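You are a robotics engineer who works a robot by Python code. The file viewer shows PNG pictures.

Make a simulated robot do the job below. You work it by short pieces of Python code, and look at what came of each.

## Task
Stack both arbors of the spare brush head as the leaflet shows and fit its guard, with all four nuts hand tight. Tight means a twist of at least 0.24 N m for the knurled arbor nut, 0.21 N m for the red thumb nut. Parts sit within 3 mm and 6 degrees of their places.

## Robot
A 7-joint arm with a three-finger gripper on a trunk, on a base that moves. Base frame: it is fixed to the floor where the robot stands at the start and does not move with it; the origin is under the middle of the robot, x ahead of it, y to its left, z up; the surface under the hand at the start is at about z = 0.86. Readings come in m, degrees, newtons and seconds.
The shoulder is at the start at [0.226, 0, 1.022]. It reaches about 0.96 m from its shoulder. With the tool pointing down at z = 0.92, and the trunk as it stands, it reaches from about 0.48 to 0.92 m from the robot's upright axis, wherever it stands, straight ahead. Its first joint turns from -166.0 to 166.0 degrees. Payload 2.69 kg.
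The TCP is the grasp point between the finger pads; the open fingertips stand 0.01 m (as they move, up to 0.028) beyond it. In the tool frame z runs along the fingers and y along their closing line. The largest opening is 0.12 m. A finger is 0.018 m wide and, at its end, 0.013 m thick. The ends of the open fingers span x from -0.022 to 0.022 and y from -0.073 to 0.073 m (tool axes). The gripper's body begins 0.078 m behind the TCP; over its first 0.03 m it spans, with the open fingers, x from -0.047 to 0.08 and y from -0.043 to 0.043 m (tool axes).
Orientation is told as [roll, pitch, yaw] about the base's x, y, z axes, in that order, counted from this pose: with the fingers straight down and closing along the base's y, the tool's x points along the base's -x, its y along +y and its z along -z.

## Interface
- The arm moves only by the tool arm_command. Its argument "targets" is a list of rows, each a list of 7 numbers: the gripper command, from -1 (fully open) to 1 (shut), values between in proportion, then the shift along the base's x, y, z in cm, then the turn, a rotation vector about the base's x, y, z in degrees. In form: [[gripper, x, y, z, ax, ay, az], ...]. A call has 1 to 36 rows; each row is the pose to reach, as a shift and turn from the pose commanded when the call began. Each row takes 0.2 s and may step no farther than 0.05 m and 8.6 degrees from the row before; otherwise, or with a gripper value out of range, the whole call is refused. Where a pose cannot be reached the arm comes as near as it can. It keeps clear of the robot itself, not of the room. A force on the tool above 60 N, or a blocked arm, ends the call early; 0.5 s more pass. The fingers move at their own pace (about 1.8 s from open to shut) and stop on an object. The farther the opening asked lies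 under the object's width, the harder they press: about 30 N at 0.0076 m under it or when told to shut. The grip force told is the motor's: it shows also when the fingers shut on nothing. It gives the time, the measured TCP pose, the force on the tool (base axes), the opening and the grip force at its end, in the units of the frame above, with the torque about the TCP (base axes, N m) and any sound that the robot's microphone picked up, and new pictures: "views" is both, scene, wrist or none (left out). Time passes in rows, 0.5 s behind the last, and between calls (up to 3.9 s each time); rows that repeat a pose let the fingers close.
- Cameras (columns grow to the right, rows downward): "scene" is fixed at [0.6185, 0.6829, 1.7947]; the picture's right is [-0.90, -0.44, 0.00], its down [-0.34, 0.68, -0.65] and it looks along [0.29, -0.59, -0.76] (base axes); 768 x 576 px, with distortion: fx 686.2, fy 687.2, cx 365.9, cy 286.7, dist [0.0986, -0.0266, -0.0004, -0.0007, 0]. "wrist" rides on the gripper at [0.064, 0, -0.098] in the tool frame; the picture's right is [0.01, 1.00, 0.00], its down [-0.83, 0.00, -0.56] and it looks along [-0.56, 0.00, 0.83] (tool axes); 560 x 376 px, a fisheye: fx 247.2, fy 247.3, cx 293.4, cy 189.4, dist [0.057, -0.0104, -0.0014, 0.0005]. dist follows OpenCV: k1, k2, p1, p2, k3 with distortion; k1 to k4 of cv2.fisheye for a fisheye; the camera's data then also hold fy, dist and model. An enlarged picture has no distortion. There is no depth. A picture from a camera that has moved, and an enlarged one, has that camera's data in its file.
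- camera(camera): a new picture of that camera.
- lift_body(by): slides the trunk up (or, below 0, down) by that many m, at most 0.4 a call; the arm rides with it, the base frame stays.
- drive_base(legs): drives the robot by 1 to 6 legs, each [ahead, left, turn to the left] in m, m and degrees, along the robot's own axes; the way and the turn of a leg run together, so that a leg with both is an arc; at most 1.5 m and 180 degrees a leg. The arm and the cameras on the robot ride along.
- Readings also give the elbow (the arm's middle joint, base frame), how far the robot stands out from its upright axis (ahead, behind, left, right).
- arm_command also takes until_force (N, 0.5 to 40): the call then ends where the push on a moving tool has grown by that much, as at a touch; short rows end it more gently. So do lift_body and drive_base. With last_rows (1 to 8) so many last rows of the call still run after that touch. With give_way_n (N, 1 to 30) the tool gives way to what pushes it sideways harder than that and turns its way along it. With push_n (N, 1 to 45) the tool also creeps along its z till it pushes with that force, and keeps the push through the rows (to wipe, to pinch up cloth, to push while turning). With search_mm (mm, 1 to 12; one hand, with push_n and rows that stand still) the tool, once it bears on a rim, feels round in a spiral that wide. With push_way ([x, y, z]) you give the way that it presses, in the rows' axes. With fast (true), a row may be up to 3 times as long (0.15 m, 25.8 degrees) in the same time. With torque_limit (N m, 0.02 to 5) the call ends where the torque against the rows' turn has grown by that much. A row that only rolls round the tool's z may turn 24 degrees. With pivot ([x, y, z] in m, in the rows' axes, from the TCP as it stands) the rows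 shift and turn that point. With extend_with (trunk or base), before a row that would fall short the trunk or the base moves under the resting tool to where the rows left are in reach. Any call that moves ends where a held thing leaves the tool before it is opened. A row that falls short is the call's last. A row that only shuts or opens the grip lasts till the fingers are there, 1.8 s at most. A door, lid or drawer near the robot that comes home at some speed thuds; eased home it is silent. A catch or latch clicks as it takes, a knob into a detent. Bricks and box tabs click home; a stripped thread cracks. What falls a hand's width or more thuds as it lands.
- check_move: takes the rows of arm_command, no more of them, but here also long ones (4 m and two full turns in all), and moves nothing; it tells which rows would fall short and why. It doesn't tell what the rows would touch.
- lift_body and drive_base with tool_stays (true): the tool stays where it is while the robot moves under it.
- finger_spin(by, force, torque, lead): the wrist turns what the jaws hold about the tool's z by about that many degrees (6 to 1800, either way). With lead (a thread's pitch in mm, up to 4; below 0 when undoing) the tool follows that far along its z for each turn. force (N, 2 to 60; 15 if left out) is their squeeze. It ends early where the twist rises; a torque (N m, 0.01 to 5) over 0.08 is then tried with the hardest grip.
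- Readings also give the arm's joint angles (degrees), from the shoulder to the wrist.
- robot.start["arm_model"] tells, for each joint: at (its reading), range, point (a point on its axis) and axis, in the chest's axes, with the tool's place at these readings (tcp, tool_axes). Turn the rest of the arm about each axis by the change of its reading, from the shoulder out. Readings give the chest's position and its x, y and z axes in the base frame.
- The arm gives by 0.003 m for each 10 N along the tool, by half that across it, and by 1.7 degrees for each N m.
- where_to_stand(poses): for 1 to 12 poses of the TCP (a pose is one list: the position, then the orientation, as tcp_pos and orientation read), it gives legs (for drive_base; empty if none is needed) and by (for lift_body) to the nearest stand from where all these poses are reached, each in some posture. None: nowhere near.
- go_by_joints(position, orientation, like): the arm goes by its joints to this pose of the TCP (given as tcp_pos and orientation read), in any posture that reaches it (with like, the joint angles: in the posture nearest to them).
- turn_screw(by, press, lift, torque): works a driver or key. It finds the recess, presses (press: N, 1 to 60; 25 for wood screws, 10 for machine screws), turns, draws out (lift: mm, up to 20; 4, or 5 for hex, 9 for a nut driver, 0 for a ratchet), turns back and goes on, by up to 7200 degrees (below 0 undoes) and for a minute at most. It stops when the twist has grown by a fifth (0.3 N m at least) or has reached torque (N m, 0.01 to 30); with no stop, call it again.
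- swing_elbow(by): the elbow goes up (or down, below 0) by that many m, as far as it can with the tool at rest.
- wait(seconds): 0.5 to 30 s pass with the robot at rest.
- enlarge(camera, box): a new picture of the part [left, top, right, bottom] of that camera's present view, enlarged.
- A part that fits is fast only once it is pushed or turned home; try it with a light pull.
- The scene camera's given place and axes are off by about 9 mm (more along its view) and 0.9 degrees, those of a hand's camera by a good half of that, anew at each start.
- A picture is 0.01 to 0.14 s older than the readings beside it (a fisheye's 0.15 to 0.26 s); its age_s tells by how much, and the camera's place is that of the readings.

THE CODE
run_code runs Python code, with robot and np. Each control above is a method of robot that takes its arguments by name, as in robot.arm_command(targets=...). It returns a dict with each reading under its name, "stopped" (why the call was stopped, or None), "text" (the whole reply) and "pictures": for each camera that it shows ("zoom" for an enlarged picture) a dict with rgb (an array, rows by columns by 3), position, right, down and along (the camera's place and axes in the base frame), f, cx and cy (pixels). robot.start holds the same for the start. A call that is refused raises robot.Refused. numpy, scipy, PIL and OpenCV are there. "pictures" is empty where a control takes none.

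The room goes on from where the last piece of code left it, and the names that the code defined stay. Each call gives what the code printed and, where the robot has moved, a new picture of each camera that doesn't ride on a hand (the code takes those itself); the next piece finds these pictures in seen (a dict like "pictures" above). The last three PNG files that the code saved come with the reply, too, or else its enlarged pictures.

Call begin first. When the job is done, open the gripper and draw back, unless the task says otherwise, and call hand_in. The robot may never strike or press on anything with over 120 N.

Request:
begin()

```text
The code runs in /workdir/runs/start0.
time_s: 0.0
tcp_pos: [0.564, -0.2683, 0.9995]
orientation: [0.0, 0.0, 0.0]
force: [-1.7, -0.5, -0.2]
wrist_torque: [-0.01, 0.02, -0.04]
width: 0.12
grip_force: 0.0
joint angles: [91.7, 97.4, -62.7, 108.0, -73.4, 113.1, -158.5]
elbow: [0.2481, -0.3577, 1.0866]
trunk travel left (down, up): [-0.599, 0.014]
robot x, y, heading: [0.0004, -0.0021, 0.1]
stands out: [0.611, 0.306, 0.306, 0.421]
chest position: [0.1274, 0.0006, 1.0211]
chest axes: [[1.0, 0.0, 0.0], [0.0, 1.0, 0.0], [0.0, 0.0, 1.0]]
at 0 s; pictures: scene
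```

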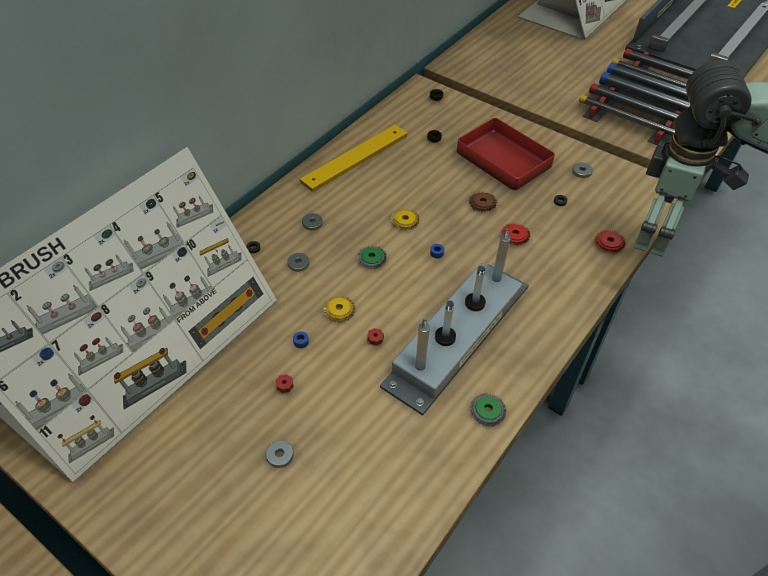

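```python
import cv2, json
from PIL import Image
print(robot.start.keys())
print(robot.start['arm_model'])
def save(p,name): Image.fromarray(p['rgb']).save(name)
r=robot.enlarge(camera='scene',box=[0,140,290,490]); print(r['text']); print(r['pictures']['zoom']['rgb'].shape); save(r['pictures']['zoom'],'a.png')
r=robot.camera(camera='wrist'); save(r['pictures']['wrist'],'b.png')
print({k:v for k,v in r['pictures']['wrist'].items() if k!='rgb'})
```

```text
dict_keys(['stopped', 'text', 'time_s', 'tcp_pos', 'orientation', 'force', 'wrist_torque', 'width', 'grip_force', 'joint angles', 'elbow', 'trunk travel left (down, up)', 'robot x, y, heading', 'stands out', 'chest position', 'chest axes', 'pictures', 'arm_model'])
{'at': [91.73, 97.42, -62.75, 108.0, -73.38, 113.06, -158.46], 'range': [[-164.0, 164.0], [-66.0, 124.0], [-147.0, 147.0], [2.0, 147.0], [-164.0, 164.0], [-115.0, 115.0], [-172.0, 172.0]], 'point': [[0.1, 0.0, 0.1], [0.1, 0.0, 0.0], [0.0968, -0.107, 0.0139], [0.1207, -0.3557, 0.0625], [0.228, -0.3498, 0.1169], [0.4375, -0.2673, 0.2129], [0.4375, -0.2673, 0.1429]], 'axis': [[0.0, 0.0, -1.0], [-0.9995, 0.0301, 0.0], [-0.0299, -0.9912, 0.1291], [-0.4543, 0.1285, 0.8816], [0.856, 0.337, 0.392], [-0.3663, 0.9305, 0.0001], [0.0003, 0.0002, -1.0]], 'slides': [False, False, False, False, False, False, False], 'tcp': [0.4376, -0.2672, -0.0225], 'tool_axes': [[-1.0, 0.001, -0.0003], [0.001, 1.0, 0.0002], [0.0003, 0.0002, -1.0]]}
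1.66 times; it has an f, cx and cy of its own
(576, 768, 3)
{'position': array([ 0.4985, -0.2667,  1.0987]), 'right': array([-4.e-03,  1.e+00,  1.e-04]), 'down': array([0.8315, 0.0033, 0.5555]), 'along': array([ 0.5554,  0.0023, -0.8315]), 'f': 247.2, 'cx': 293.4, 'cy': 189.4, 'fy': 247.3, 'dist': array([ 0.057 , -0.0104, -0.0014,  0.0005]), 'model': 'fisheye', 'age_s': 0.19}
at 0 s; pictures: a.png, b.png
```

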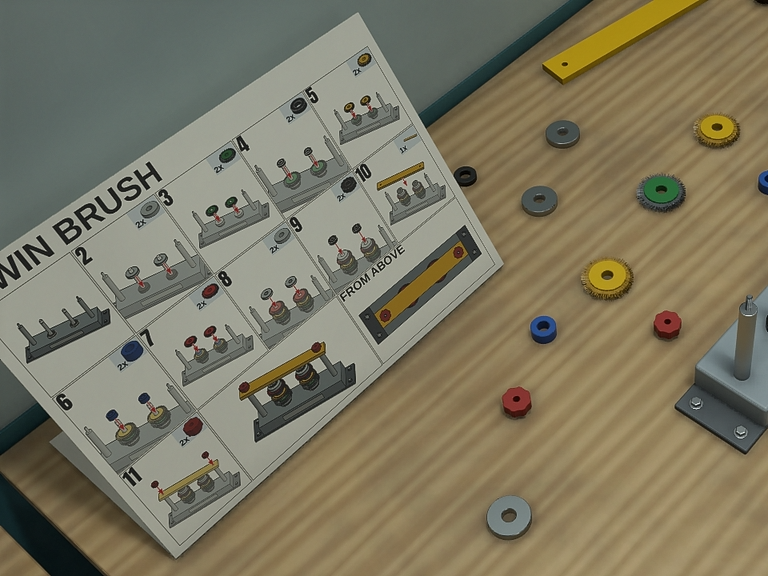

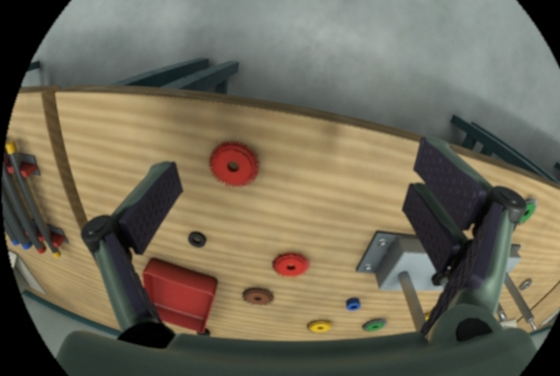

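```python
for n,b in zip('abc',[[0,230,128,380],[70,170,230,320],[10,330,170,480]]):
    r=robot.enlarge(camera='scene',box=b); print(r['text']); save(r['pictures']['zoom'],n+'.png')
```

```text
3.89 times; it has an f, cx and cy of its own
3.87 times; it has an f, cx and cy of its own
3.89 times; it has an f, cx and cy of its own
at 0 s; pictures: a.png, b.png, c.png
```

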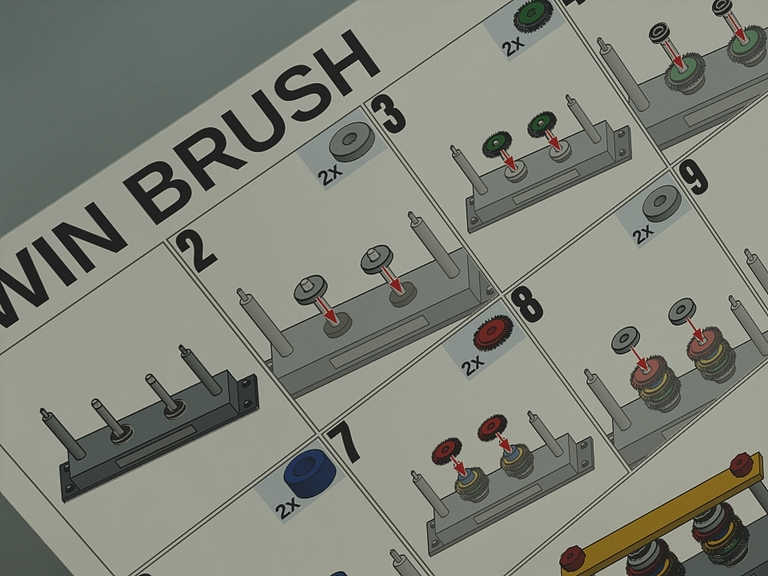

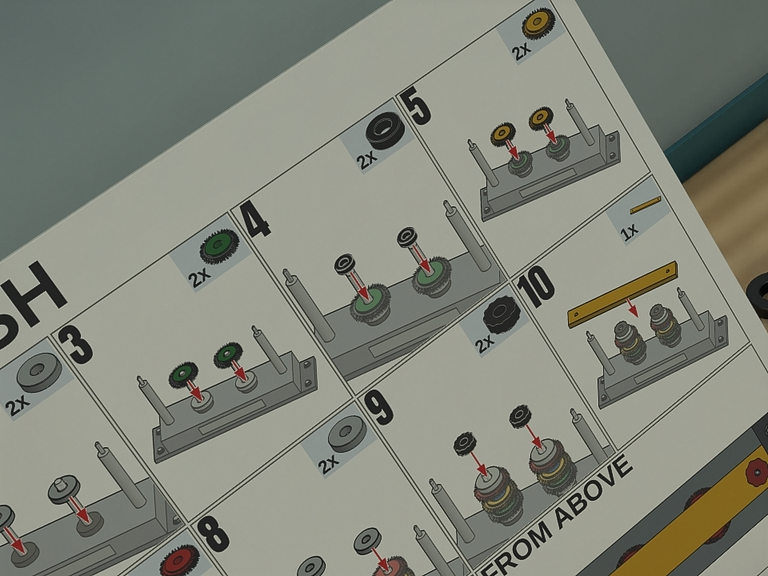

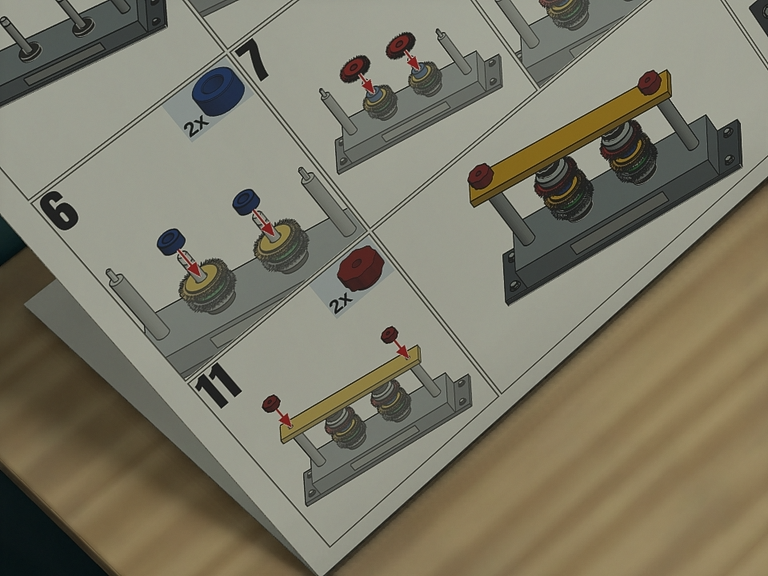

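```python
for n,b in zip('abc',[[230,170,430,320],[410,70,640,260],[370,210,550,430]]):
    r=robot.enlarge(camera='scene',box=b); print(r['text']); save(r['pictures']['zoom'],n+'.png')
```

```text
3.85 times; it has an f, cx and cy of its own
3.06 times; it has an f, cx and cy of its own
2.63 times; it has an f, cx and cy of its own
at 0 s; pictures: a.png, b.png, c.png
```

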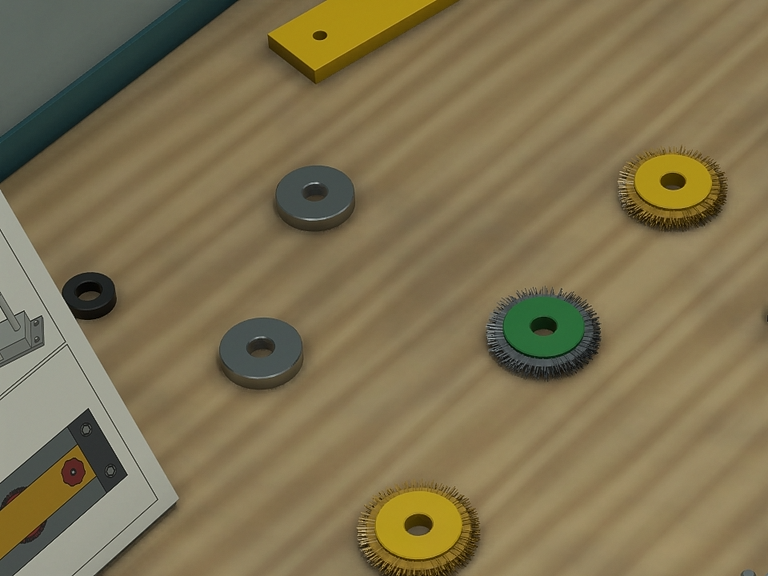

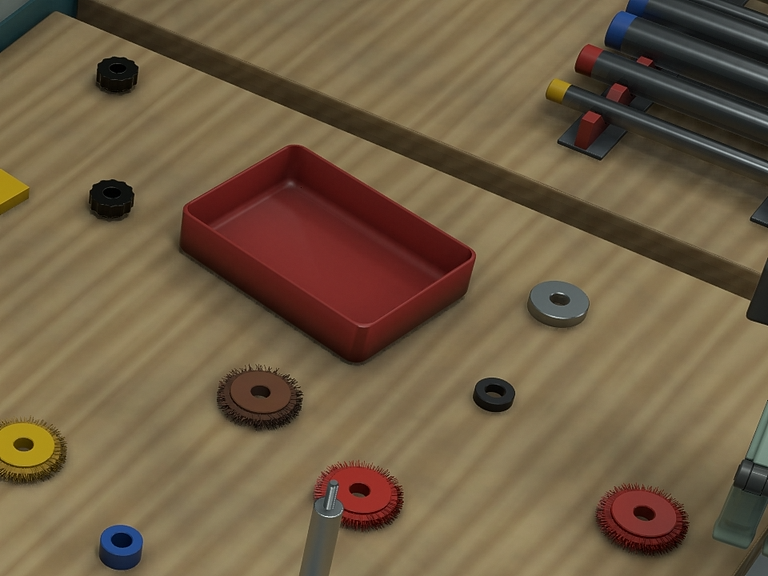

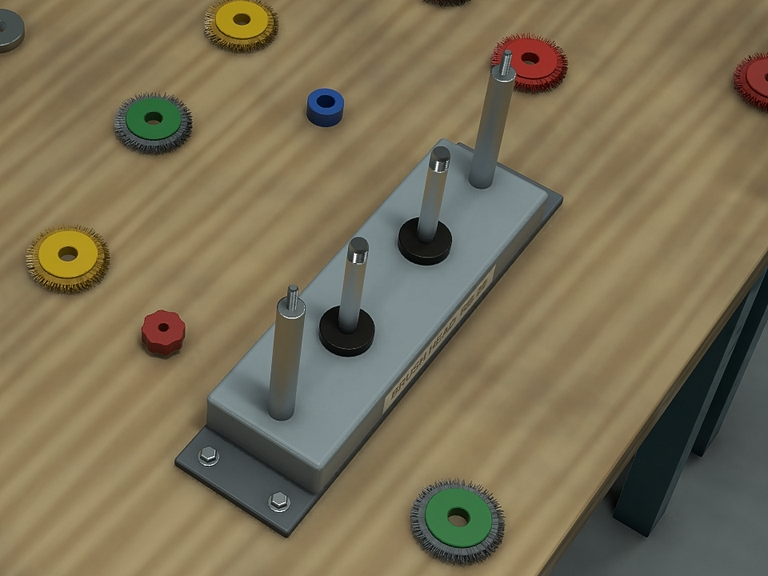

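```python
from scipy.spatial.transform import Rotation as Rot
np.set_printoptions(precision=4,suppress=True,linewidth=160)
def Kof(p): return np.array([[p['f'],0,p['cx']],[0,p.get('fy',p['f']),p['cy']],[0,0,1.]])
def Rof(p): return np.stack([p['right'],p['down'],p['along']],1)
def rays(p,uv):
    uv=np.asarray(uv,float).reshape(-1,1,2)
    if p.get('model')=='fisheye': n=cv2.fisheye.undistortPoints(uv,Kof(p),np.array(p['dist'],float))
    elif p.get('dist') is not None: n=cv2.undistortPoints(uv,Kof(p),np.array(p['dist'],float))
    else: n=cv2.undistortPoints(uv,Kof(p),None)
    n=n.reshape(-1,2); d=np.c_[n,np.ones(len(n))]@Rof(p).T
    return d/np.linalg.norm(d,axis=1,keepdims=True)
def onz(p,uv,z):
    d=rays(p,uv); o=np.array(p['position']); return np.squeeze(o+d*((z-o[2])/d[:,2])[:,None])
def proj(p,X):
    X=np.asarray(X,float).reshape(-1,3); c=np.ascontiguousarray(((X-p['position'])@Rof(p)).reshape(-1,1,3))
    if p.get('model')=='fisheye': u,_=cv2.fisheye.projectPoints(c,np.zeros(3),np.zeros(3),Kof(p),np.array(p['dist'],float))
    else: u,_=cv2.projectPoints(c,np.zeros(3),np.zeros(3),Kof(p),np.array(p['dist'],float) if p.get('dist') is not None else None)
    return np.squeeze(u)
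S0=robot.start['pictures']['scene']
print({k:v for k,v in S0.items() if k!='rgb'})
px=dict(w1=(312,220),w2=(298,260),w3=(279.5,452.5),w4=(582,169),g1=(371.5,255),g2=(488,407),y1=(405,217),y2=(339,307),r1=(515.5,232),r2=(610,239),brown=(483,200),b1=(437,248.5),b2=(301,337.5),k1=(253,246),k2=(560.5,199),n1=(436.5,92.5),n2=(434.5,134),t1=(375.5,334),t2=(285,381),gh1=(313,180),gh2=(395,132))
for k,v in px.items(): print(k,onz(S0,v,0.868))
for k,v in dict(pa=(421,366),a1=(445,336),a2=(475,301),pb=(497,277)).items(): print(k,onz(S0,v,0.895))
for v in [(420,73),(650,258),(420,576),(72,481),(277,301)]: print(v,onz(S0,v,0.86))
```

```text
{'position': array([0.6185, 0.6829, 1.7947]), 'right': array([-0.8964, -0.4432,  0.    ]), 'down': array([-0.3352,  0.6779, -0.6543]), 'along': array([ 0.29  , -0.5865, -0.7562]), 'f': 686.2, 'cx': 365.9, 'cy': 286.7, 'fy': 687.2, 'dist': array([ 0.0986, -0.0266, -0.0004, -0.0007,  0.    ]), 'model': 'radial', 'age_s': 0.12}
w1 [ 1.1439 -0.143   0.868 ]
w2 [ 1.115  -0.0386  0.868 ]
w3 [0.945  0.3087 0.868 ]
w4 [ 0.7156 -0.522   0.868 ]
g1 [ 0.9991 -0.1102  0.868 ]
g2 [0.6962 0.1004 0.868 ]
y1 [ 0.9851 -0.231   0.868 ]
y2 [0.9952 0.0267 0.868 ]
r1 [ 0.7791 -0.2858  0.868 ]
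r2 [ 0.6156 -0.3447  0.868 ]
brown [ 0.8656 -0.3441  0.868 ]
b1 [ 0.8963 -0.1796  0.868 ]
b2 [1.0216 0.1132 0.868 ]
k1 [ 1.2084 -0.0323  0.868 ]
k2 [ 0.7291 -0.4136  0.868 ]
n1 [ 1.0915 -0.6461  0.868 ]
n2 [ 1.035  -0.4994  0.868 ]
t1 [0.9127 0.0513 0.868 ]
t2 [1.0014 0.1989 0.868 ]
gh1 [ 1.1997 -0.2472  0.868 ]
gh2 [ 1.1159 -0.4678  0.868 ]
pa [0.8127 0.0944 0.895 ]
a1 [0.8009 0.0231 0.895 ]
a2 [ 0.7831 -0.0683  0.895 ]
pb [ 0.7678 -0.1366  0.895 ]
(420, 73) [ 1.163  -0.7154  0.86  ]
(650, 258) [ 0.5392 -0.3361  0.86  ]
(420, 576) [0.6926 0.3735 0.86  ]
(72, 481) [1.1894 0.4697 0.86  ]
(277, 301) [1.1029 0.0574 0.86  ]
at 0 s; pictures: none, as the robot has not moved
```

```python
P={k:onz(S0,v,0.868) for k,v in px.items()}
for k in ['k1','n1','n2','w1','w3','r2']:
    p=P[k]; r=robot.where_to_stand(poses=[[p[0],p[1],0.875,0,0,-11]]); print(k,r['text'])
r=robot.where_to_stand(poses=[[*P[k][:2],0.875,0,0,-11] for k in ['w1','w2','w3','w4','g1','g2','y1','y2','r1','r2','b2']]+[[0.79,0,1.02,0,0,-11]]); print(r['text'])
for v in [(560,413),(582,383),(712,190)]: print(v,onz(S0,v,0.0))
r=robot.enlarge(camera='scene',box=[500,0,768,300]); save(r['pictures']['zoom'],'a.png')
print(robot.check_move(targets=[[-1,15,25,6,0,0,-11]])['text'])
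print(robot.check_move(targets=[[-1,0,0,6,0,0,0]])['text'])
```

```text
k1 legs: [[0.45, 0.0, 0.0]]
by: 0.0
n1 legs: [[0.45, -0.15, 0.0], [0.0, 0.0, -15.0]]
by: 0.0
n2 legs: [[0.375, -0.15, 0.0]]
by: 0.0
w1 legs: [[0.375, 0.0, 0.0]]
by: 0.0
w3 legs: [[0.225, 0.075, 0.0]]
by: 0.0
r2 legs: []
by: 0.0
legs: [[0.375, -0.075, 0.0]]
by: -0.1
(560, 413) [ 0.5732 -0.5213  0.    ]
(582, 383) [ 0.5424 -0.6534  0.    ]
(712, 190) [ 0.3333 -1.7363  0.    ]
every row is in reach
every row is in reach
at 0 s; pictures: scene, a.png
```

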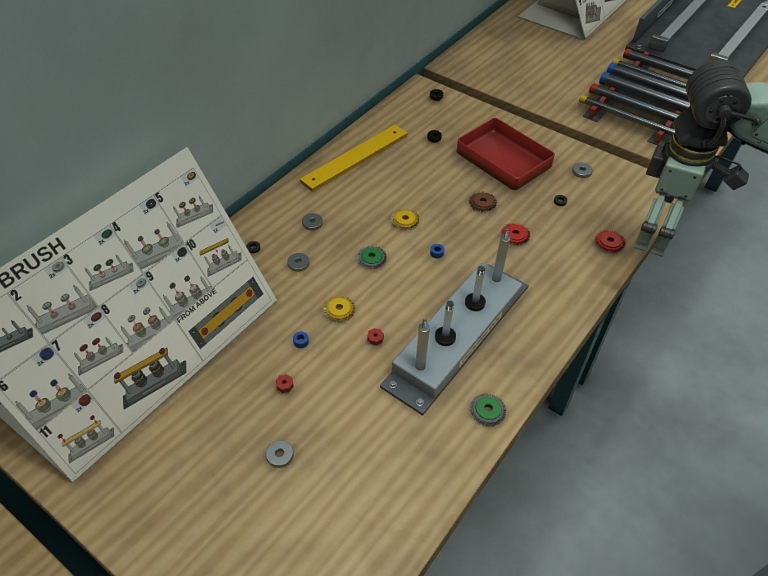

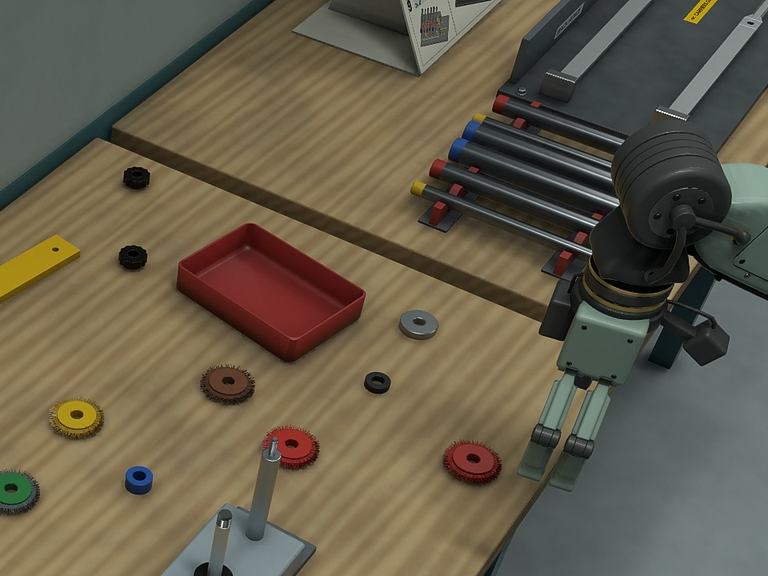

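```python
R0=np.diag([-1.,1,-1])
st=dict(robot.start); G=[-1.0]
def upd(r):
    for k,v in r.items():
        if k not in('pictures',): st[k]=v
    return r
def pos(): return np.array(st['tcp_pos'],float)
def ori(): return Rot.from_euler('xyz',st['orientation'],degrees=True)
def gw(w): return float(np.clip(1-2*w/0.12,-1,1))
def brief(tag=''):
    print(tag,'t',st['time_s'],'p',pos(),'o',st['orientation'],'F',st['force'],'T',st['wrist_torque'],'w',st['width'],'gf',st['grip_force'],'stop',st['stopped'])
def J(): print('J',st['joint angles'],'elbow',st['elbow'],'base',st['robot x, y, heading'],'chest',st['chest position'])
def mkrows(p=None,o=None,g=None,step=0.03,astep=6,hold=1):
    if g is not None: G[0]=g
    d=np.zeros(3) if p is None else np.array(p,float)-pos()
    rv=np.zeros(3) if o is None else (Rot.from_euler('xyz',o,degrees=True)*ori().inv()).as_rotvec(degrees=True)
    n=max(1,int(np.ceil(max(np.linalg.norm(d)/step,np.linalg.norm(rv)/astep))))
    n=min(n,36-hold)
    rows=[[G[0],*(d*100*i/n),*(rv*i/n)] for i in range(1,n+1)]
    rows+= [rows[-1]]*hold
    return [[float(x) for x in r] for r in rows]
def move(p=None,o=None,g=None,step=0.03,astep=6,hold=1,check=True,**kw):
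    rows=mkrows(p,o,g,step,astep,hold)
    if check:
        t=robot.check_move(targets=rows)['text']
        if 'every row is in reach' not in t: raise RuntimeError(t)
    r=upd(robot.arm_command(targets=rows,**kw))
    if r['stopped'] and not kw: print('STOPPED',r['text']); raise RuntimeError(r['stopped'])
    return r
def wpic(name=None):
    p=robot.camera(camera='wrist')['pictures']['wrist']; p['tcp']=pos(); p['ori']=list(st['orientation'])
    if name: save(p,name)
    return p
def zoom(cam,box,name=None):
    p=robot.enlarge(camera=cam,box=[int(round(b)) for b in box])['pictures']['zoom']; p['tcp']=pos(); p['ori']=list(st['orientation'])
    if name: save(p,name)
    return p
move([0.564,-0.268,1.05],[0,0,-11]); brief(); J()
r=move([0.76,-0.01,1.05],[0,0,-11]); print(r['text'])
W=wpic('a.png')
Z=zoom('wrist',[170,40,420,228],'b.png'); print({k:v for k,v in Z.items() if k!='rgb'},Z['rgb'].shape)
```

```text
t 1.0 p [ 0.5643 -0.2676  1.0501] o [-0.1, 0.1, -11.0] F [-0.7, -0.7, 0.2] T [-0.01, -0.01, -0.01] w 0.12 gf 0.1 stop None
J [93.9, 109.1, -64.4, 102.5, -64.4, 109.2, -151.7] elbow [0.2374, -0.337, 1.1529] base [0.0004, -0.0021, 0.1] chest [0.1253, -0.0005, 1.0202]
time_s: 3.7
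tcp_pos: [0.7605, -0.0098, 1.0498]
orientation: [-0.1, 0.1, -11.0]
force: [-0.5, 0.8, 0.9]
wrist_torque: [0.0, -0.03, 0.01]
width: 0.12
grip_force: 0.1
joint angles: [46.2, 117.0, -80.7, 80.6, -64.1, 102.6, -129.5]
elbow: [0.4701, -0.2049, 1.1924]
joints allow a turn about the tool's z of: [300.0, -40.0]
trunk travel left (down, up): [-0.599, 0.014]
robot x, y, heading: [0.0004, -0.0021, 0.1]
stands out: [0.811, 0.306, 0.306, 0.306]
chest position: [0.1257, 0.0006, 1.0227]
chest axes: [[1.0, -0.0001, 0.0002], [0.0001, 1.0, 0.0002], [-0.0002, -0.0002, 1.0]]
{'position': array([0.6962, 0.0031, 1.1488]), 'right': array([0.1865, 0.9824, 0.001 ]), 'down': array([ 0.8167, -0.1556,  0.5557]), 'along': array([ 0.5461, -0.1028, -0.8314]), 'f': 454.1, 'cx': 275.6, 'cy': 409.0, 'age_s': 0.195, 'tcp': array([ 0.7605, -0.0098,  1.0498]), 'ori': [-0.1, 0.1, -11.0]} (560, 560, 3)
at 4 s; pictures: scene, a.png, b.png
```

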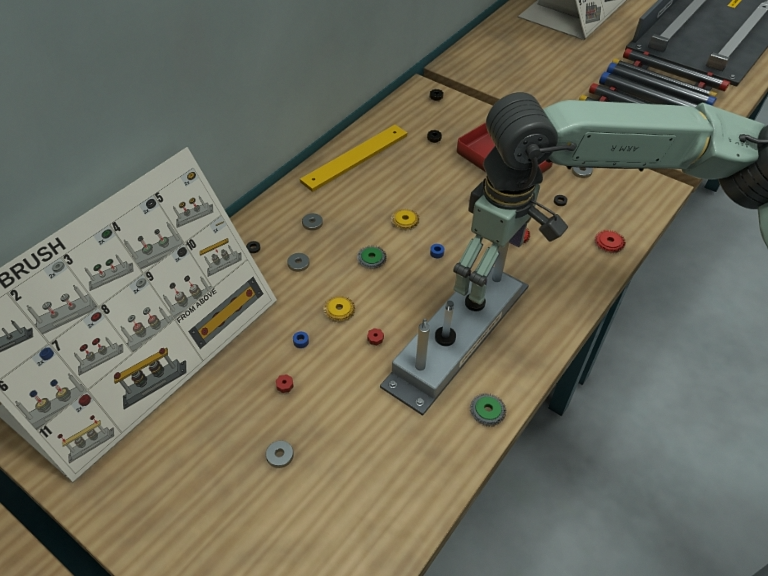

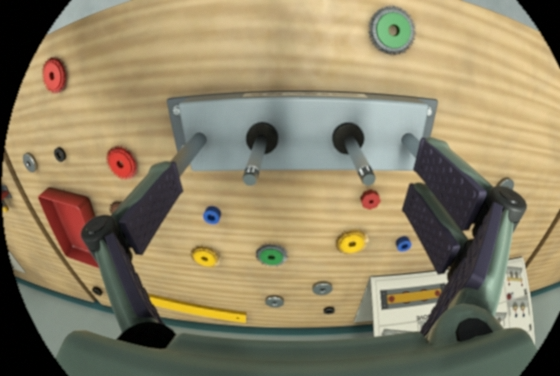

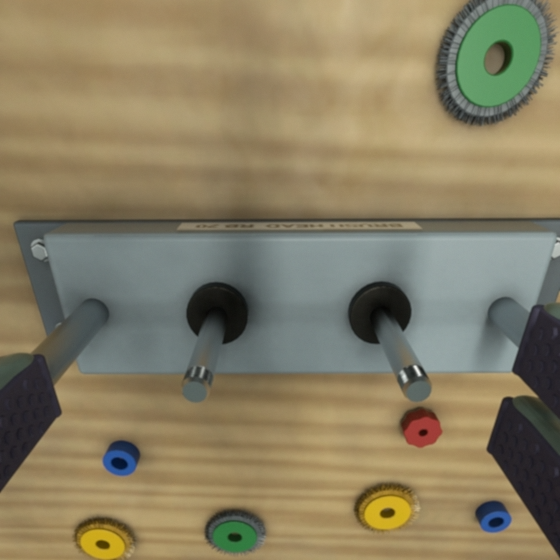

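```python
def zat(X,half=24,W=None,cam='wrist'):
    # zoom round a 3D point
    W=W or (wpic() if cam=='wrist' else S0)
    u=proj(W,X); h,w=W['rgb'].shape[:2]
    if not(5<u[0]<w-5 and 5<u[1]<h-5): return None
    b=[max(0,u[0]-half),max(0,u[1]-half),min(w,u[0]+half),min(h,u[1]+half)]
    return zoom(cam,b)
def ortho(p,c,z,half=0.035,res=0.0002):
    n=int(round(2*half/res)); g=(np.arange(n)-(n-1)/2)*res
    # up = +x, left = +y
    X=np.stack([c[0]-g[:,None]+0*g[None,:],c[1]-g[None,:]+0*g[:,None],np.full((n,n),z)],-1).reshape(-1,3)
    uv=proj(p,X).reshape(n,n,2).astype(np.float32)
    return cv2.remap(p['rgb'],uv[...,0],uv[...,1],cv2.INTER_LINEAR)
def mosaic(ims,cols=4,name='a.png',size=None):
    if size: ims=[cv2.resize(i,(size,size),interpolation=cv2.INTER_AREA) for i in ims]
    h,w=ims[0].shape[:2]; rows=(len(ims)+cols-1)//cols
    M=np.zeros((rows*h,cols*w,3),np.uint8)
    for i,m in enumerate(ims): M[i//cols*h:(i//cols+1)*h,i%cols*w:(i%cols+1)*w]=m
    Image.fromarray(M).save(name)
for k,v in dict(g2=(393,31),y2=(352,242),g1=(271,256),y1=(205,256),r1=(122,162),b1=(212,215),t1=(371,200)).items(): print(k,onz(W,v,0.868),P[k])
ims=[]
for k,v in dict(g2=(393,31),y2=(352,242),g1=(271,256),y1=(205,256),r1=(122,162),b1=(212,215),t1=(371,200),b2=(404,243)).items():
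    c=onz(W,v,0.868); z=zat(c,40,W); ims.append(ortho(z,c,0.868,0.035,0.00025))
mosaic(ims)
print({k:v for k,v in z.items() if k!='rgb'},z['rgb'].shape)
save(zat([0.80,0.023,0.95],45,W),'b.png')
```

```text
g2 [0.6983 0.1127 0.868 ] [0.6962 0.1004 0.868 ]
y2 [1.0011 0.0438 0.868 ] [0.9952 0.0267 0.868 ]
g1 [ 1.0082 -0.0949  0.868 ] [ 0.9991 -0.1102  0.868 ]
y1 [ 0.9917 -0.2136  0.868 ] [ 0.9851 -0.231   0.868 ]
r1 [ 0.7863 -0.269   0.868 ] [ 0.7791 -0.2858  0.868 ]
b1 [ 0.9035 -0.162   0.868 ] [ 0.8963 -0.1796  0.868 ]
t1 [0.9198 0.0754 0.868 ] [0.9127 0.0513 0.868 ]
{'position': array([0.6962, 0.0031, 1.1488]), 'right': array([0.1865, 0.9824, 0.001 ]), 'down': array([ 0.8167, -0.1556,  0.5557]), 'along': array([ 0.5461, -0.1028, -0.8314]), 'f': 1325.8, 'cx': -388.1, 'cy': -51.7, 'age_s': 0.195, 'tcp': array([ 0.7605, -0.0098,  1.0498]), 'ori': [-0.1, 0.1, -11.0]} (560, 560, 3)
at 4 s; pictures: a.png, b.png
```

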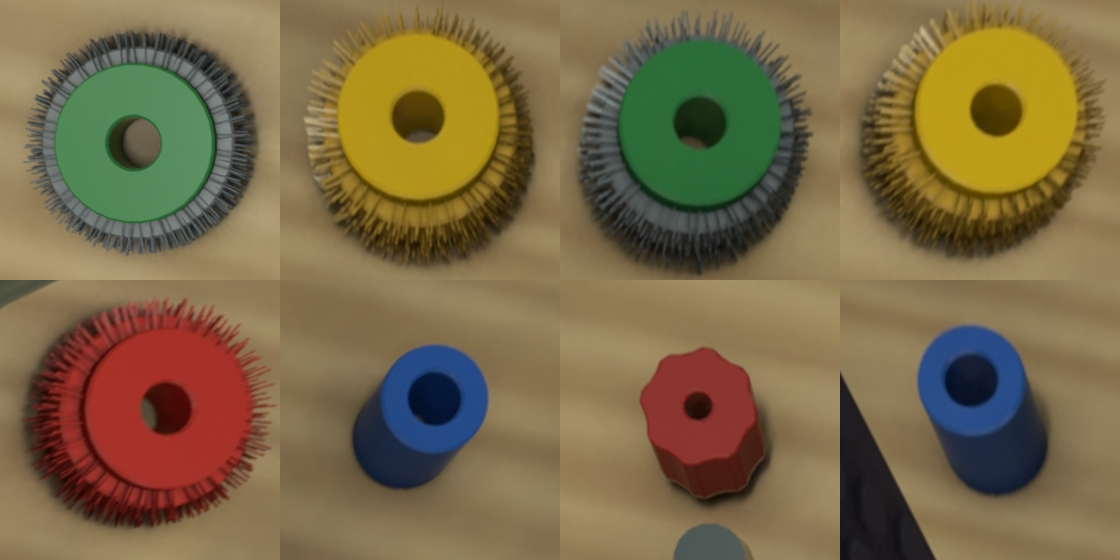

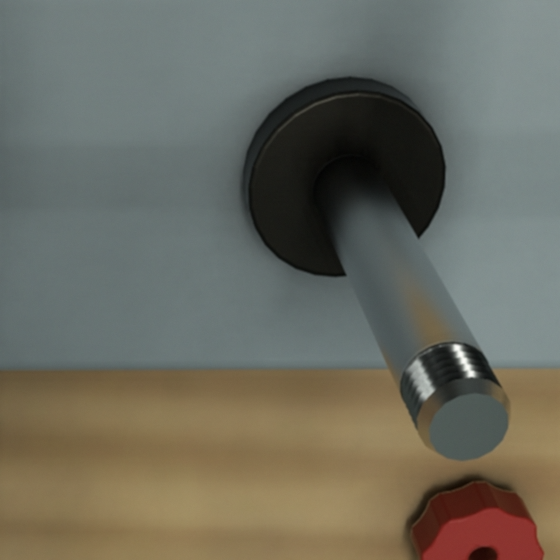

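```python
from scipy.optimize import least_squares
from scipy import ndimage as ndi
def ringfit(p,c,z,radii,half=0.036,res=0.0002,search=0.012,draw=True,tol=0.0008):
    im=ortho(p,c,z,half,res); n=im.shape[0]; f=cv2.GaussianBlur(im.astype(np.float32),(0,0),1.2)
    gx=cv2.Sobel(f,cv2.CV_32F,1,0)/8; gy=cv2.Sobel(f,cv2.CV_32F,0,1)/8
    mag=np.sqrt((gx**2+gy**2).sum(-1))
    th=np.linspace(0,2*np.pi,72,endpoint=False); cs,sn=np.cos(th),np.sin(th)
    best=(-1,)
    S=int(search/res); m=n//2
    for sc in (0.95,0.975,1,1.025,1.05):
        acc=np.zeros((2*S+1,2*S+1),np.float32)
        for R in radii:
            for a,b in zip(cs,sn):
                ox=int(round(a*R*sc/res)); oy=int(round(b*R*sc/res))
                sl=(slice(m+oy-S,m+oy+S+1),slice(m+ox-S,m+ox+S+1))
                acc+=np.sqrt(np.minimum(np.sqrt(((gx[sl]*a+gy[sl]*b)**2).sum(-1)),8))
        i,j=np.unravel_index(acc.argmax(),acc.shape)
        if acc[i,j]>best[0]: best=(acc[i,j],m+j-S,m+i-S,sc)
    _,cx,cy,sc=best
    pts=[]
    for k,R in enumerate(radii):
        rr=R*sc/res+np.arange(-tol/res,tol/res+.01,0.25)
        xs=cx+cs[:,None]*rr; ys=cy+sn[:,None]*rr
        v=ndi.map_coordinates(mag,[ys,xs],order=1); j=v.argmax(1); ok=(j>0)&(j<len(rr)-1)&(v.max(1)>0.7)
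        pts.append(np.c_[xs[np.arange(72),j],ys[np.arange(72),j]][ok])
    def rs(x): return np.concatenate([np.hypot(q[:,0]-x[0],q[:,1]-x[1])-x[2+k] for k,q in enumerate(pts)])
    s=least_squares(rs,[cx,cy]+[R*sc/res for R in radii],loss='cauchy',f_scale=0.6); x=s.x
    inl=(np.abs(rs(x))<1).sum()/(72*len(radii))
    C=np.array([c[0]-(x[1]-(n-1)/2)*res,c[1]-(x[0]-(n-1)/2)*res,z])
    if draw:
        im=im.copy()
        for r_ in x[2:]:
            for a,b in zip(cs[::2],sn[::2]): cv2.circle(im,(int(round(x[0]+a*r_)),int(round(x[1]+b*r_))),1,(255,0,255),-1)
    return C,x[2:]*res,inl,im
C0=dict(g2=[0.6983,0.1127,0.872],y2=[1.0011,0.0438,0.872],g1=[1.0082,-0.0949,0.872],y1=[0.9917,-0.2136,0.872],r1=[0.7863,-0.269,0.872],r2=[0.62,-0.33,0.872])
OBS=[]
def collect():
    W=wpic(); ims=[]
    for k,c in C0.items():
        d=np.array(c)-W['position']
        if -d[2]/np.linalg.norm(d)<0.6: continue
        u=proj(W,c)
        if not(40<u[0]<520 and 30<u[1]<320): continue
        z=zat(c,247*0.045/np.linalg.norm(d),W)
        C,rr,inl,im=ringfit(z,c,c[2],[0.0066,0.020])
        print(k,C,rr*2,round(inl,2))
        if inl>0.6: OBS.append(dict(k=k,C=C,rr=rr,inl=inl,pic={a:b for a,b in z.items() if a!='rgb'},uv=proj(z,C)))
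        ims.append(im)
    return ims
ims=collect()
for p,o in [([0.80,-0.12,1.05],[0,0,15]),([0.85,-0.05,1.05],[0,0,-60]),([0.85,-0.02,1.05],[0,0,-110]),([0.85,-0.08,1.05],[0,0,-170])]:
    move(p,o); brief(); J(); ims+=collect()
mosaic(ims,6,size=200)
```

```text
g2 [0.6975 0.1126 0.872 ] [0.014  0.0398] 0.75
y2 [1.0023 0.0436 0.872 ] [0.013  0.0404] 0.85
g1 [ 1.0078 -0.0935  0.872 ] [0.013  0.0405] 0.84
y1 [ 0.9949 -0.2145  0.872 ] [0.0129 0.0404] 0.78
r1 [ 0.7879 -0.2716  0.872 ] [0.0128 0.0399] 0.76
r2 [ 0.625  -0.3303  0.872 ] [0.0124 0.0391] 0.72
 t 5.3 p [ 0.7976 -0.1185  1.0499] o [0.2, -0.2, 15.0] F [0.0, -0.3, -0.1] T [0.02, -0.02, 0.03] w 0.12 gf 0.0 stop None
J [48.2, 112.7, -80.1, 66.5, -72.1, 107.2, -171.9] elbow [0.4685, -0.2227, 1.1666] base [0.0004, -0.0021, 0.1] chest [0.1259, 0.0009, 1.0227]
g2 [0.697  0.1113 0.872 ] [0.0127 0.0394] 0.86
y2 [0.9976 0.0419 0.872 ] [0.0127 0.0397] 0.92
g1 [ 1.0025 -0.0936  0.872 ] [0.0128 0.0397] 0.83
y1 [ 0.9895 -0.2132  0.872 ] [0.0128 0.0397] 0.96
r1 [ 0.785  -0.2706  0.872 ] [0.0128 0.0391] 0.83
 t 8.4 p [ 0.8501 -0.0509  1.0512] o [0.0, 0.0, -60.2] F [0.8, 0.5, -0.2] T [0.01, -0.02, -0.01] w 0.12 gf 0.0 stop None
J [32.5, 115.2, -89.7, 51.0, -70.1, 105.8, -98.5] elbow [0.5195, -0.1459, 1.1772] base [0.0004, -0.0021, 0.1] chest [0.1259, 0.0008, 1.0227]
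y2 [0.9991 0.0425 0.872 ] [0.0129 0.0396] 0.97
g1 [ 1.0055 -0.0935  0.872 ] [0.0129 0.0398] 0.88
y1 [ 0.9936 -0.2141  0.872 ] [0.0129 0.04  ] 0.92
r1 [ 0.7886 -0.2734  0.872 ] [0.0128 0.0397] 0.62
 t 10.9 p [ 0.8519 -0.0207  1.05  ] o [0.0, -0.1, -109.6] F [0.8, -0.3, 0.9] T [-0.01, 0.0, 0.01] w 0.12 gf 0.1 stop None
J [29.8, 118.0, -95.2, 51.6, -64.7, 103.3, -46.8] elbow [0.5202, -0.1269, 1.1864] base [0.0004, -0.0021, 0.1] chest [0.126, 0.0003, 1.0219]
g2 [0.699  0.1111 0.872 ] [0.013  0.0402] 0.7
g1 [ 1.0056 -0.0947  0.872 ] [0.0129 0.0398] 0.8
y1 [ 0.9796 -0.2073  0.872 ] [0.0134 0.0424] 0.19
r1 [ 0.7878 -0.2742  0.872 ] [0.0128 0.0398] 0.62
 t 13.4 p [ 0.8495 -0.0792  1.0487] o [-0.1, -0.1, -170.4] F [0.3, -0.3, 0.2] T [0.02, -0.01, -0.04] w 0.12 gf 0.0 stop None
J [34.3, 119.8, -100.1, 50.4, -60.5, 101.6, 6.7] elbow [0.5071, -0.1508, 1.1949] base [0.0004, -0.0021, 0.1] chest [0.126, 0.0004, 1.0219]
g2 [0.7012 0.1209 0.872 ] [0.0121 0.0374] 0.22
r1 [ 0.7816 -0.2598  0.872 ] [0.0122 0.0381] 0.2
at 13 s; pictures: scene, a.png
```

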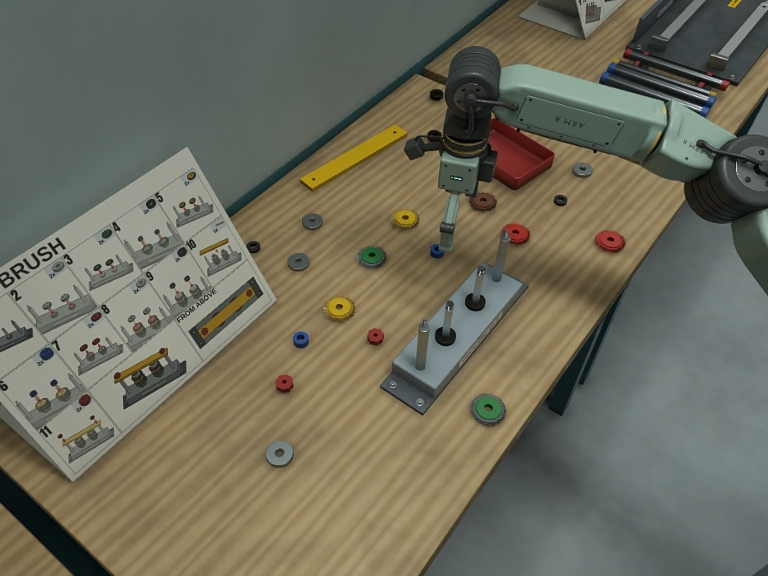

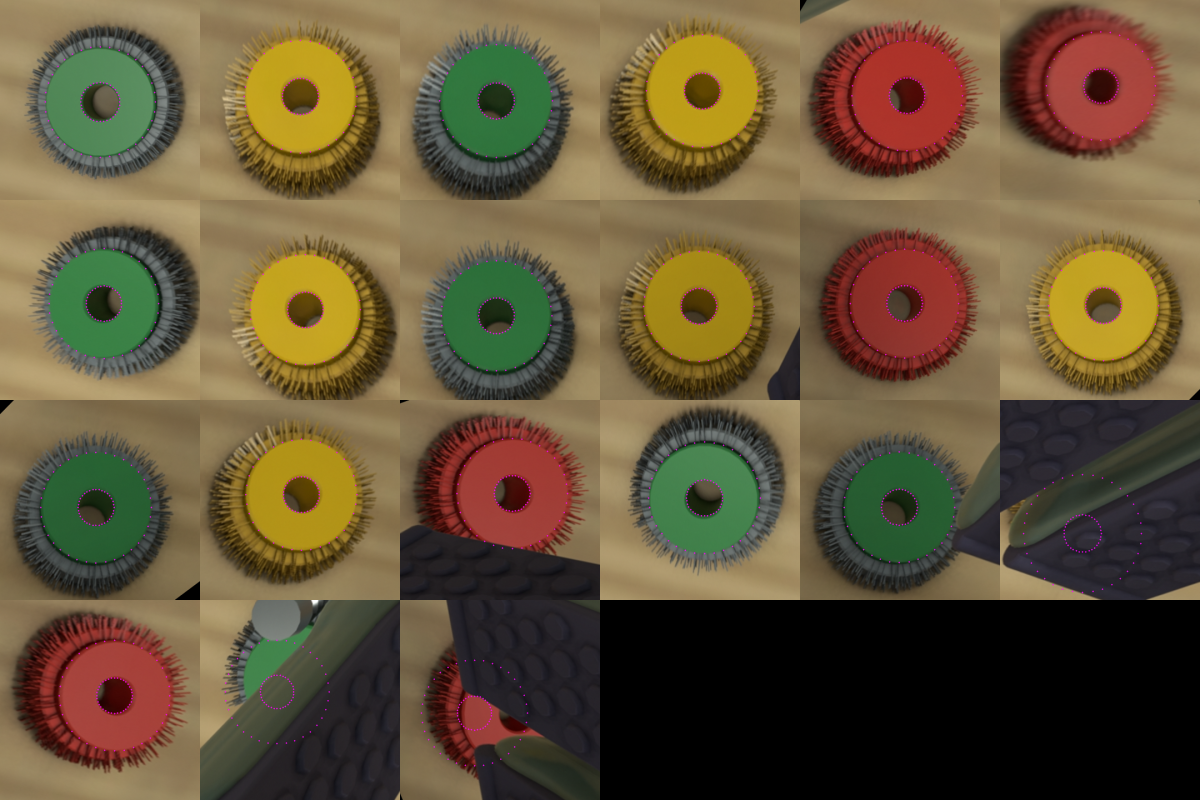

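```python
C0['r2']=[0.623,-0.331,0.872]
ims=[]
move([0.72,-0.2,1.05],[0,0,-200]); ims+=collect(); J()
move([0.64,-0.33,1.03],[0,0,-200]); ims+=collect(); J()
for p,o in [([0.625,-0.33,0.93],[0,0,-200]),([0.625,-0.33,0.93],[0,0,-280]),([0.625,-0.33,0.93],[0,0,-110]),([0.625,-0.33,0.93],[0,0,-15]),([0.625,-0.33,0.905],[0,0,-15]),([0.625,-0.33,1.0],[0,0,-15])]:
    move(p,o); brief(); J(); ims+=collect()
mosaic(ims,6,size=200)
for ob in OBS:
    p=ob['pic']; R=Rot.from_euler('xyz',p['ori'],degrees=True).as_matrix()@R0
    print(ob['k'],R.T@(p['position']-p['tcp']),R.T@p['along'],R.T@p['right'])
```

```text
g2 [0.6967 0.1109 0.872 ] [0.0127 0.0399] 0.78
r2 [ 0.6238 -0.3344  0.872 ] [0.0129 0.0396] 0.62
J [67.5, 117.1, -80.3, 80.7, -64.1, 102.9, 38.5] elbow [0.376, -0.2802, 1.1916] base [0.0004, -0.0021, 0.1] chest [0.1262, 0.0006, 1.0215]
r2 [ 0.6243 -0.3331  0.872 ] [0.014  0.0386] 0.93
J [84.5, 113.4, -78.3, 83.5, -67.4, 103.3, 24.1] elbow [0.291, -0.3231, 1.1708] base [0.0004, -0.0021, 0.1] chest [0.1261, 0.0005, 1.0215]
 t 18.1 p [ 0.6243 -0.3299  0.9294] o [0.1, -0.1, 160.1] F [0.6, -0.1, -0.3] T [0.0, -0.03, -0.03] w 0.12 gf 0.1 stop None
J [89.2, 106.4, -83.6, 95.3, -73.1, 94.7, 27.6] elbow [0.2647, -0.3441, 1.1304] base [0.0004, -0.0021, 0.1] chest [0.1259, 0.0005, 1.0215]
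r2 [ 0.6251 -0.3337  0.872 ] [0.0139 0.0387] 0.69
 t 21.2 p [ 0.6248 -0.3297  0.9291] o [0.1, 0.4, 79.9] F [-0.5, -0.4, 0.4] T [0.02, -0.02, 0.02] w 0.12 gf 0.1 stop None
J [89.5, 110.8, -87.4, 95.4, -69.5, 90.7, 106.6] elbow [0.263, -0.3354, 1.1489] base [0.0004, -0.0021, 0.1] chest [0.1265, 0.0003, 1.0218]
r2 [ 0.6211 -0.3339  0.872 ] [0.0125 0.0391] 0.56
 t 27.2 p [ 0.6265 -0.3302  0.9313] o [0.0, 0.2, -110.1] F [-0.4, -0.7, -0.2] T [0.0, 0.01, 0.02] w 0.12 gf 0.1 stop None
J [88.3, 100.6, -78.5, 95.1, -78.0, 100.3, -61.0] elbow [0.268, -0.3524, 1.0967] base [0.0004, -0.0021, 0.1] chest [0.1265, 0.0003, 1.0223]
r2 [ 0.6244 -0.3312  0.872 ] [0.0139 0.0385] 0.98
 t 30.8 p [ 0.624  -0.3297  0.9293] o [0.0, -0.1, -14.7] F [0.0, 0.1, 0.7] T [-0.01, -0.01, 0.01] w 0.12 gf 0.0 stop None
J [88.6, 100.2, -78.4, 95.7, -78.5, 100.2, -156.1] elbow [0.2686, -0.3522, 1.0945] base [0.0004, -0.0021, 0.1] chest [0.1267, 0.0002, 1.0225]
r2 [ 0.6213 -0.3302  0.872 ] [0.0128 0.0387] 0.65
 t 31.5 p [ 0.6251 -0.3289  0.9049] o [0.1, -0.2, -15.2] F [-0.6, -0.3, 1.6] T [0.03, -0.01, -0.02] w 0.12 gf 0.0 stop None
J [88.9, 98.4, -80.3, 97.0, -80.4, 98.4, -155.2] elbow [0.2675, -0.353, 1.0832] base [0.0004, -0.0021, 0.1] chest [0.1266, 0.0003, 1.0225]
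r2 [ 0.6228 -0.3308  0.872 ] [0.013  0.0397] 0.74
 t 32.9 p [ 0.6242 -0.3314  1.0016] o [-0.3, 0.2, -14.9] F [0.1, -0.2, 0.5] T [0.01, -0.01, -0.04] w 0.12 gf 0.1 stop None
J [86.7, 105.7, -73.7, 89.7, -74.0, 106.0, -157.8] elbow [0.2792, -0.3395, 1.1307] base [0.0004, -0.0021, 0.1] chest [0.1267, 0.0003, 1.0225]
r1 [ 0.7852 -0.2686  0.872 ] [0.0128 0.0398] 0.81
r2 [ 0.6218 -0.3305  0.872 ] [0.0138 0.0388] 0.76
g2 [ 0.0658  0.0002 -0.0989] [-0.5571  0.0047  0.8304] [ 0.0044  0.9999 -0.0027]
y2 [ 0.0658  0.0002 -0.0989] [-0.5571  0.0047  0.8304] [ 0.0044  0.9999 -0.0027]
g1 [ 0.0658  0.0002 -0.0989] [-0.5571  0.0047  0.8304] [ 0.0044  0.9999 -0.0027]
y1 [ 0.0658  0.0002 -0.0989] [-0.5571  0.0047  0.8304] [ 0.0044  0.9999 -0.0027]
r1 [ 0.0658  0.0002 -0.0989] [-0.5571  0.0047  0.8304] [ 0.0044  0.9999 -0.0027]
r2 [ 0.0658  0.0002 -0.0989] [-0.5571  0.0047  0.8304] [ 0.0044  0.9999 -0.0027]
g2 [ 0.0629 -0.0011 -0.0982] [-0.5569  0.0017  0.8307] [ 0.0015  1.     -0.0009]
y2 [ 0.0629 -0.0011 -0.0982] [-0.5569  0.0017  0.8307] [ 0.0015  1.     -0.0009]
g1 [ 0.0629 -0.0011 -0.0982] [-0.5569  0.0017  0.8307] [ 0.0015  1.     -0.0009]
y1 [ 0.0629 -0.0011 -0.0982] [-0.5569  0.0017  0.8307] [ 0.0015  1.     -0.0009]
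r1 [ 0.0629 -0.0011 -0.0982] [-0.5569  0.0017  0.8307] [ 0.0015  1.     -0.0009]
y2 [ 0.0632  0.0006 -0.0986] [-0.5552  0.0032  0.8317] [0.0065 1.     0.0006]
g1 [ 0.0632  0.0006 -0.0986] [-0.5552  0.0032  0.8317] [0.0065 1.     0.0006]
y1 [ 0.0632  0.0006 -0.0986] [-0.5552  0.0032  0.8317] [0.0065 1.     0.0006]
r1 [ 0.0632  0.0006 -0.0986] [-0.5552  0.0032  0.8317] [0.0065 1.     0.0006]
g2 [ 0.0647 -0.0011 -0.0983] [-0.555   0.001   0.8319] [ 0.0017  1.0001 -0.0002]
g1 [ 0.0647 -0.0011 -0.0983] [-0.555   0.001   0.8319] [ 0.0017  1.0001 -0.0002]
r1 [ 0.0647 -0.0011 -0.0983] [-0.555   0.001   0.8319] [ 0.0017  1.0001 -0.0002]
g2 [ 0.0635 -0.0008 -0.0996] [-0.5564  0.0035  0.8309] [ 0.004   0.9999 -0.0015]
r2 [ 0.0635 -0.0008 -0.0996] [-0.5564  0.0035  0.8309] [ 0.004   0.9999 -0.0015]
r2 [ 0.0635 -0.0006 -0.0996] [-0.5556  0.0017  0.8315] [0.0046 0.9999 0.001 ]
r2 [ 0.0645 -0.0003 -0.0993] [-0.5548  0.0024  0.832 ] [0.0043 1.     0.    ]
r2 [ 0.0628 -0.0023 -0.0976] [-0.5555  0.0028  0.8315] [0.0075 0.9999 0.0016]
r2 [ 0.0648 -0.0005 -0.0983] [-0.5556  0.0038  0.8315] [ 0.0062  0.9999 -0.0003]
r2 [ 0.0633 -0.0014 -0.0994] [-0.5555  0.0008  0.8315] [0.003  1.     0.0009]
r1 [ 0.0643  0.     -0.0993] [-0.555   0.0046  0.8318] [ 0.0063  1.     -0.0013]
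r2 [ 0.0643  0.     -0.0993] [-0.555   0.0046  0.8318] [ 0.0063  1.     -0.0013]
at 33 s; pictures: scene, a.png
```

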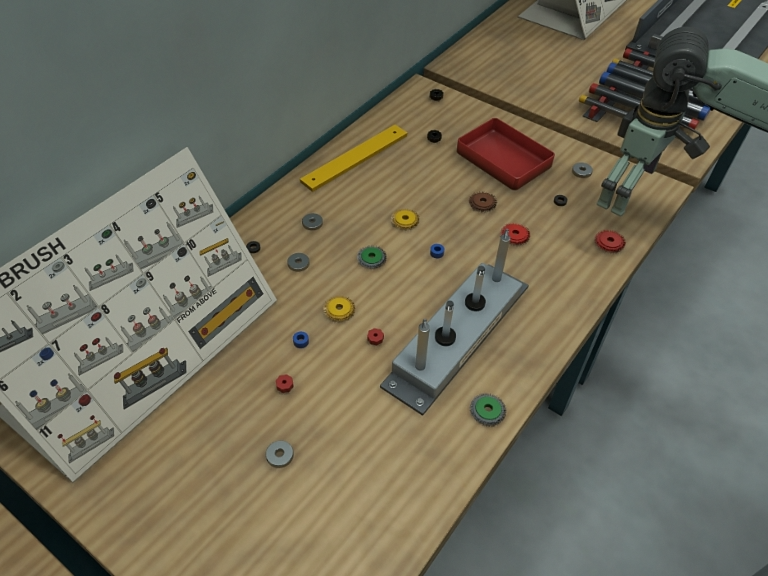

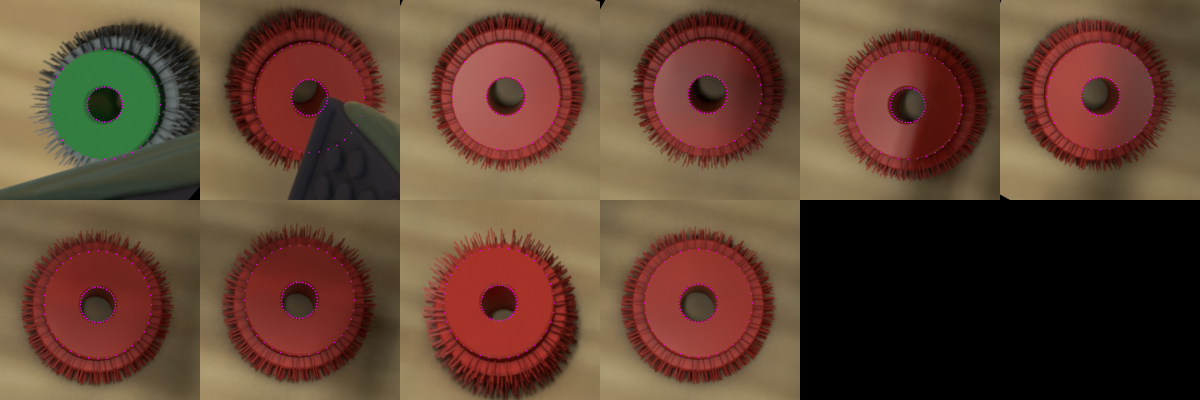

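```python
def Rt(o): return Rot.from_euler('xyz',o,degrees=True).as_matrix()@R0
poses={}
for ob in OBS: poses.setdefault(tuple(ob['pic']['tcp']),ob['pic'])
tn=np.mean([Rt(p['ori']).T@(p['position']-p['tcp']) for p in poses.values()],0)
Rn=Rot.from_matrix([Rt(p['ori']).T@Rof(p) for p in poses.values()]).mean()
print(tn,Rn.as_matrix())
def toolpose(p):
    Ra=Rot.from_matrix([Rt(p['ori']),Rof(p)@Rn.as_matrix().T]).mean().as_matrix()
    return 0.5*(p['tcp']+p['position']-Ra@tn),Ra
keys=list(poses); names=sorted({o['k'] for o in OBS})
def solve():
    def rs(x):
        t=tn+x[:3]; Rc=Rot.from_rotvec(x[3:6]).as_matrix()@Rn.as_matrix(); z=x[6]
        X=x[7:7+2*len(names)].reshape(-1,2); D=x[7+2*len(names):].reshape(-1,6); out=[]
        for ob in OBS:
            p=ob['pic']; i=keys.index(tuple(p['tcp'])); T,R=toolpose(p); T=T+D[i,:3]; R=Rot.from_rotvec(D[i,3:]).as_matrix()@R
            c=(R@Rc).T@(np.r_[X[names.index(ob['k'])],z]-T-R@t)
            n=(ob['uv']-[p['cx'],p['cy']])/p['f']; v=np.r_[n,1]; v/=np.linalg.norm(v)
            d=np.linalg.norm(c); out+=list((c/d-v)/(0.0002/d+0.0004))
        return np.r_[out,(D[:,:3]/0.00045).ravel(),(D[:,3:]/0.001).ravel(),x[:3]/0.004,x[3:6]/0.008]
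    x0=np.r_[np.zeros(6),0.872,np.ravel([C0[n][:2] for n in names]),np.zeros(6*len(keys))]
    s=least_squares(rs,x0,x_scale=1e-3,loss='soft_l1'); cov=np.linalg.inv(s.jac.T@s.jac)
    return s,np.sqrt(np.diag(cov))
s,sd=solve(); x=s.x
print('dt mm',x[:3]*1e3,sd[:3]*1e3,'rot deg',np.degrees(x[3:6]),np.degrees(sd[3:6]),'z',x[6],sd[6],'rms',np.sqrt(np.mean(s.fun[:3*len(OBS)]**2)))
print(dict(zip(names,x[7:7+2*len(names)].reshape(-1,2))))
print(x[7+2*len(names):].reshape(-1,6)*1e3)
TC=tn+x[:3]; RC=Rot.from_rotvec(x[3:6]).as_matrix()@Rn.as_matrix()
```

```text
[ 0.0639 -0.0007 -0.0988] [[ 0.0046 -0.8314 -0.5557]
 [ 1.      0.0037  0.0028]
 [-0.0003 -0.5557  0.8314]]
dt mm [-2.9933 -0.6379 -0.0576] [0.3998 0.4211 3.9939] rot deg [0.0241 0.3698 0.3765] [0.0791 0.0902 0.0922] z 0.8725757082637186 0.0040386638469539415 rms 0.3093251099411227
{'g1': array([ 1.0031, -0.0959]), 'g2': array([0.6988, 0.1105]), 'r1': array([ 0.7859, -0.2721]), 'r2': array([ 0.6236, -0.3319]), 'y1': array([ 0.9898, -0.2151]), 'y2': array([0.9984, 0.0393])}
[[-0.4512  0.1007 -0.4347  0.0712  2.8432  0.081 ]
 [ 0.3164 -0.3558  0.971  -0.2837 -1.0682  0.8743]
 [ 0.0351 -0.0539 -0.1669  0.2447 -0.1573 -0.6578]
 [-0.0146  0.1917 -0.3972  0.0904  0.0571 -0.0566]
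 [ 0.0371 -0.1384  0.2344 -0.0219  0.0273  0.0098]
 [-0.2486 -0.089   0.0571 -0.069   0.1777  0.0053]
 [-0.0484 -0.0605  0.0114 -0.017   0.0136 -0.0001]
 [-0.1102  0.2657 -0.0724  0.0663  0.03   -0.003 ]
 [ 0.3327  0.0464  0.099   0.0117 -0.0748  0.0032]
 [-0.259  -0.2067 -0.076  -0.0293  0.0355 -0.0012]
 [ 0.4926  0.3013  0.1386  0.2003 -0.3293 -0.2342]]
at 33 s; pictures: none, as the robot has not moved
```

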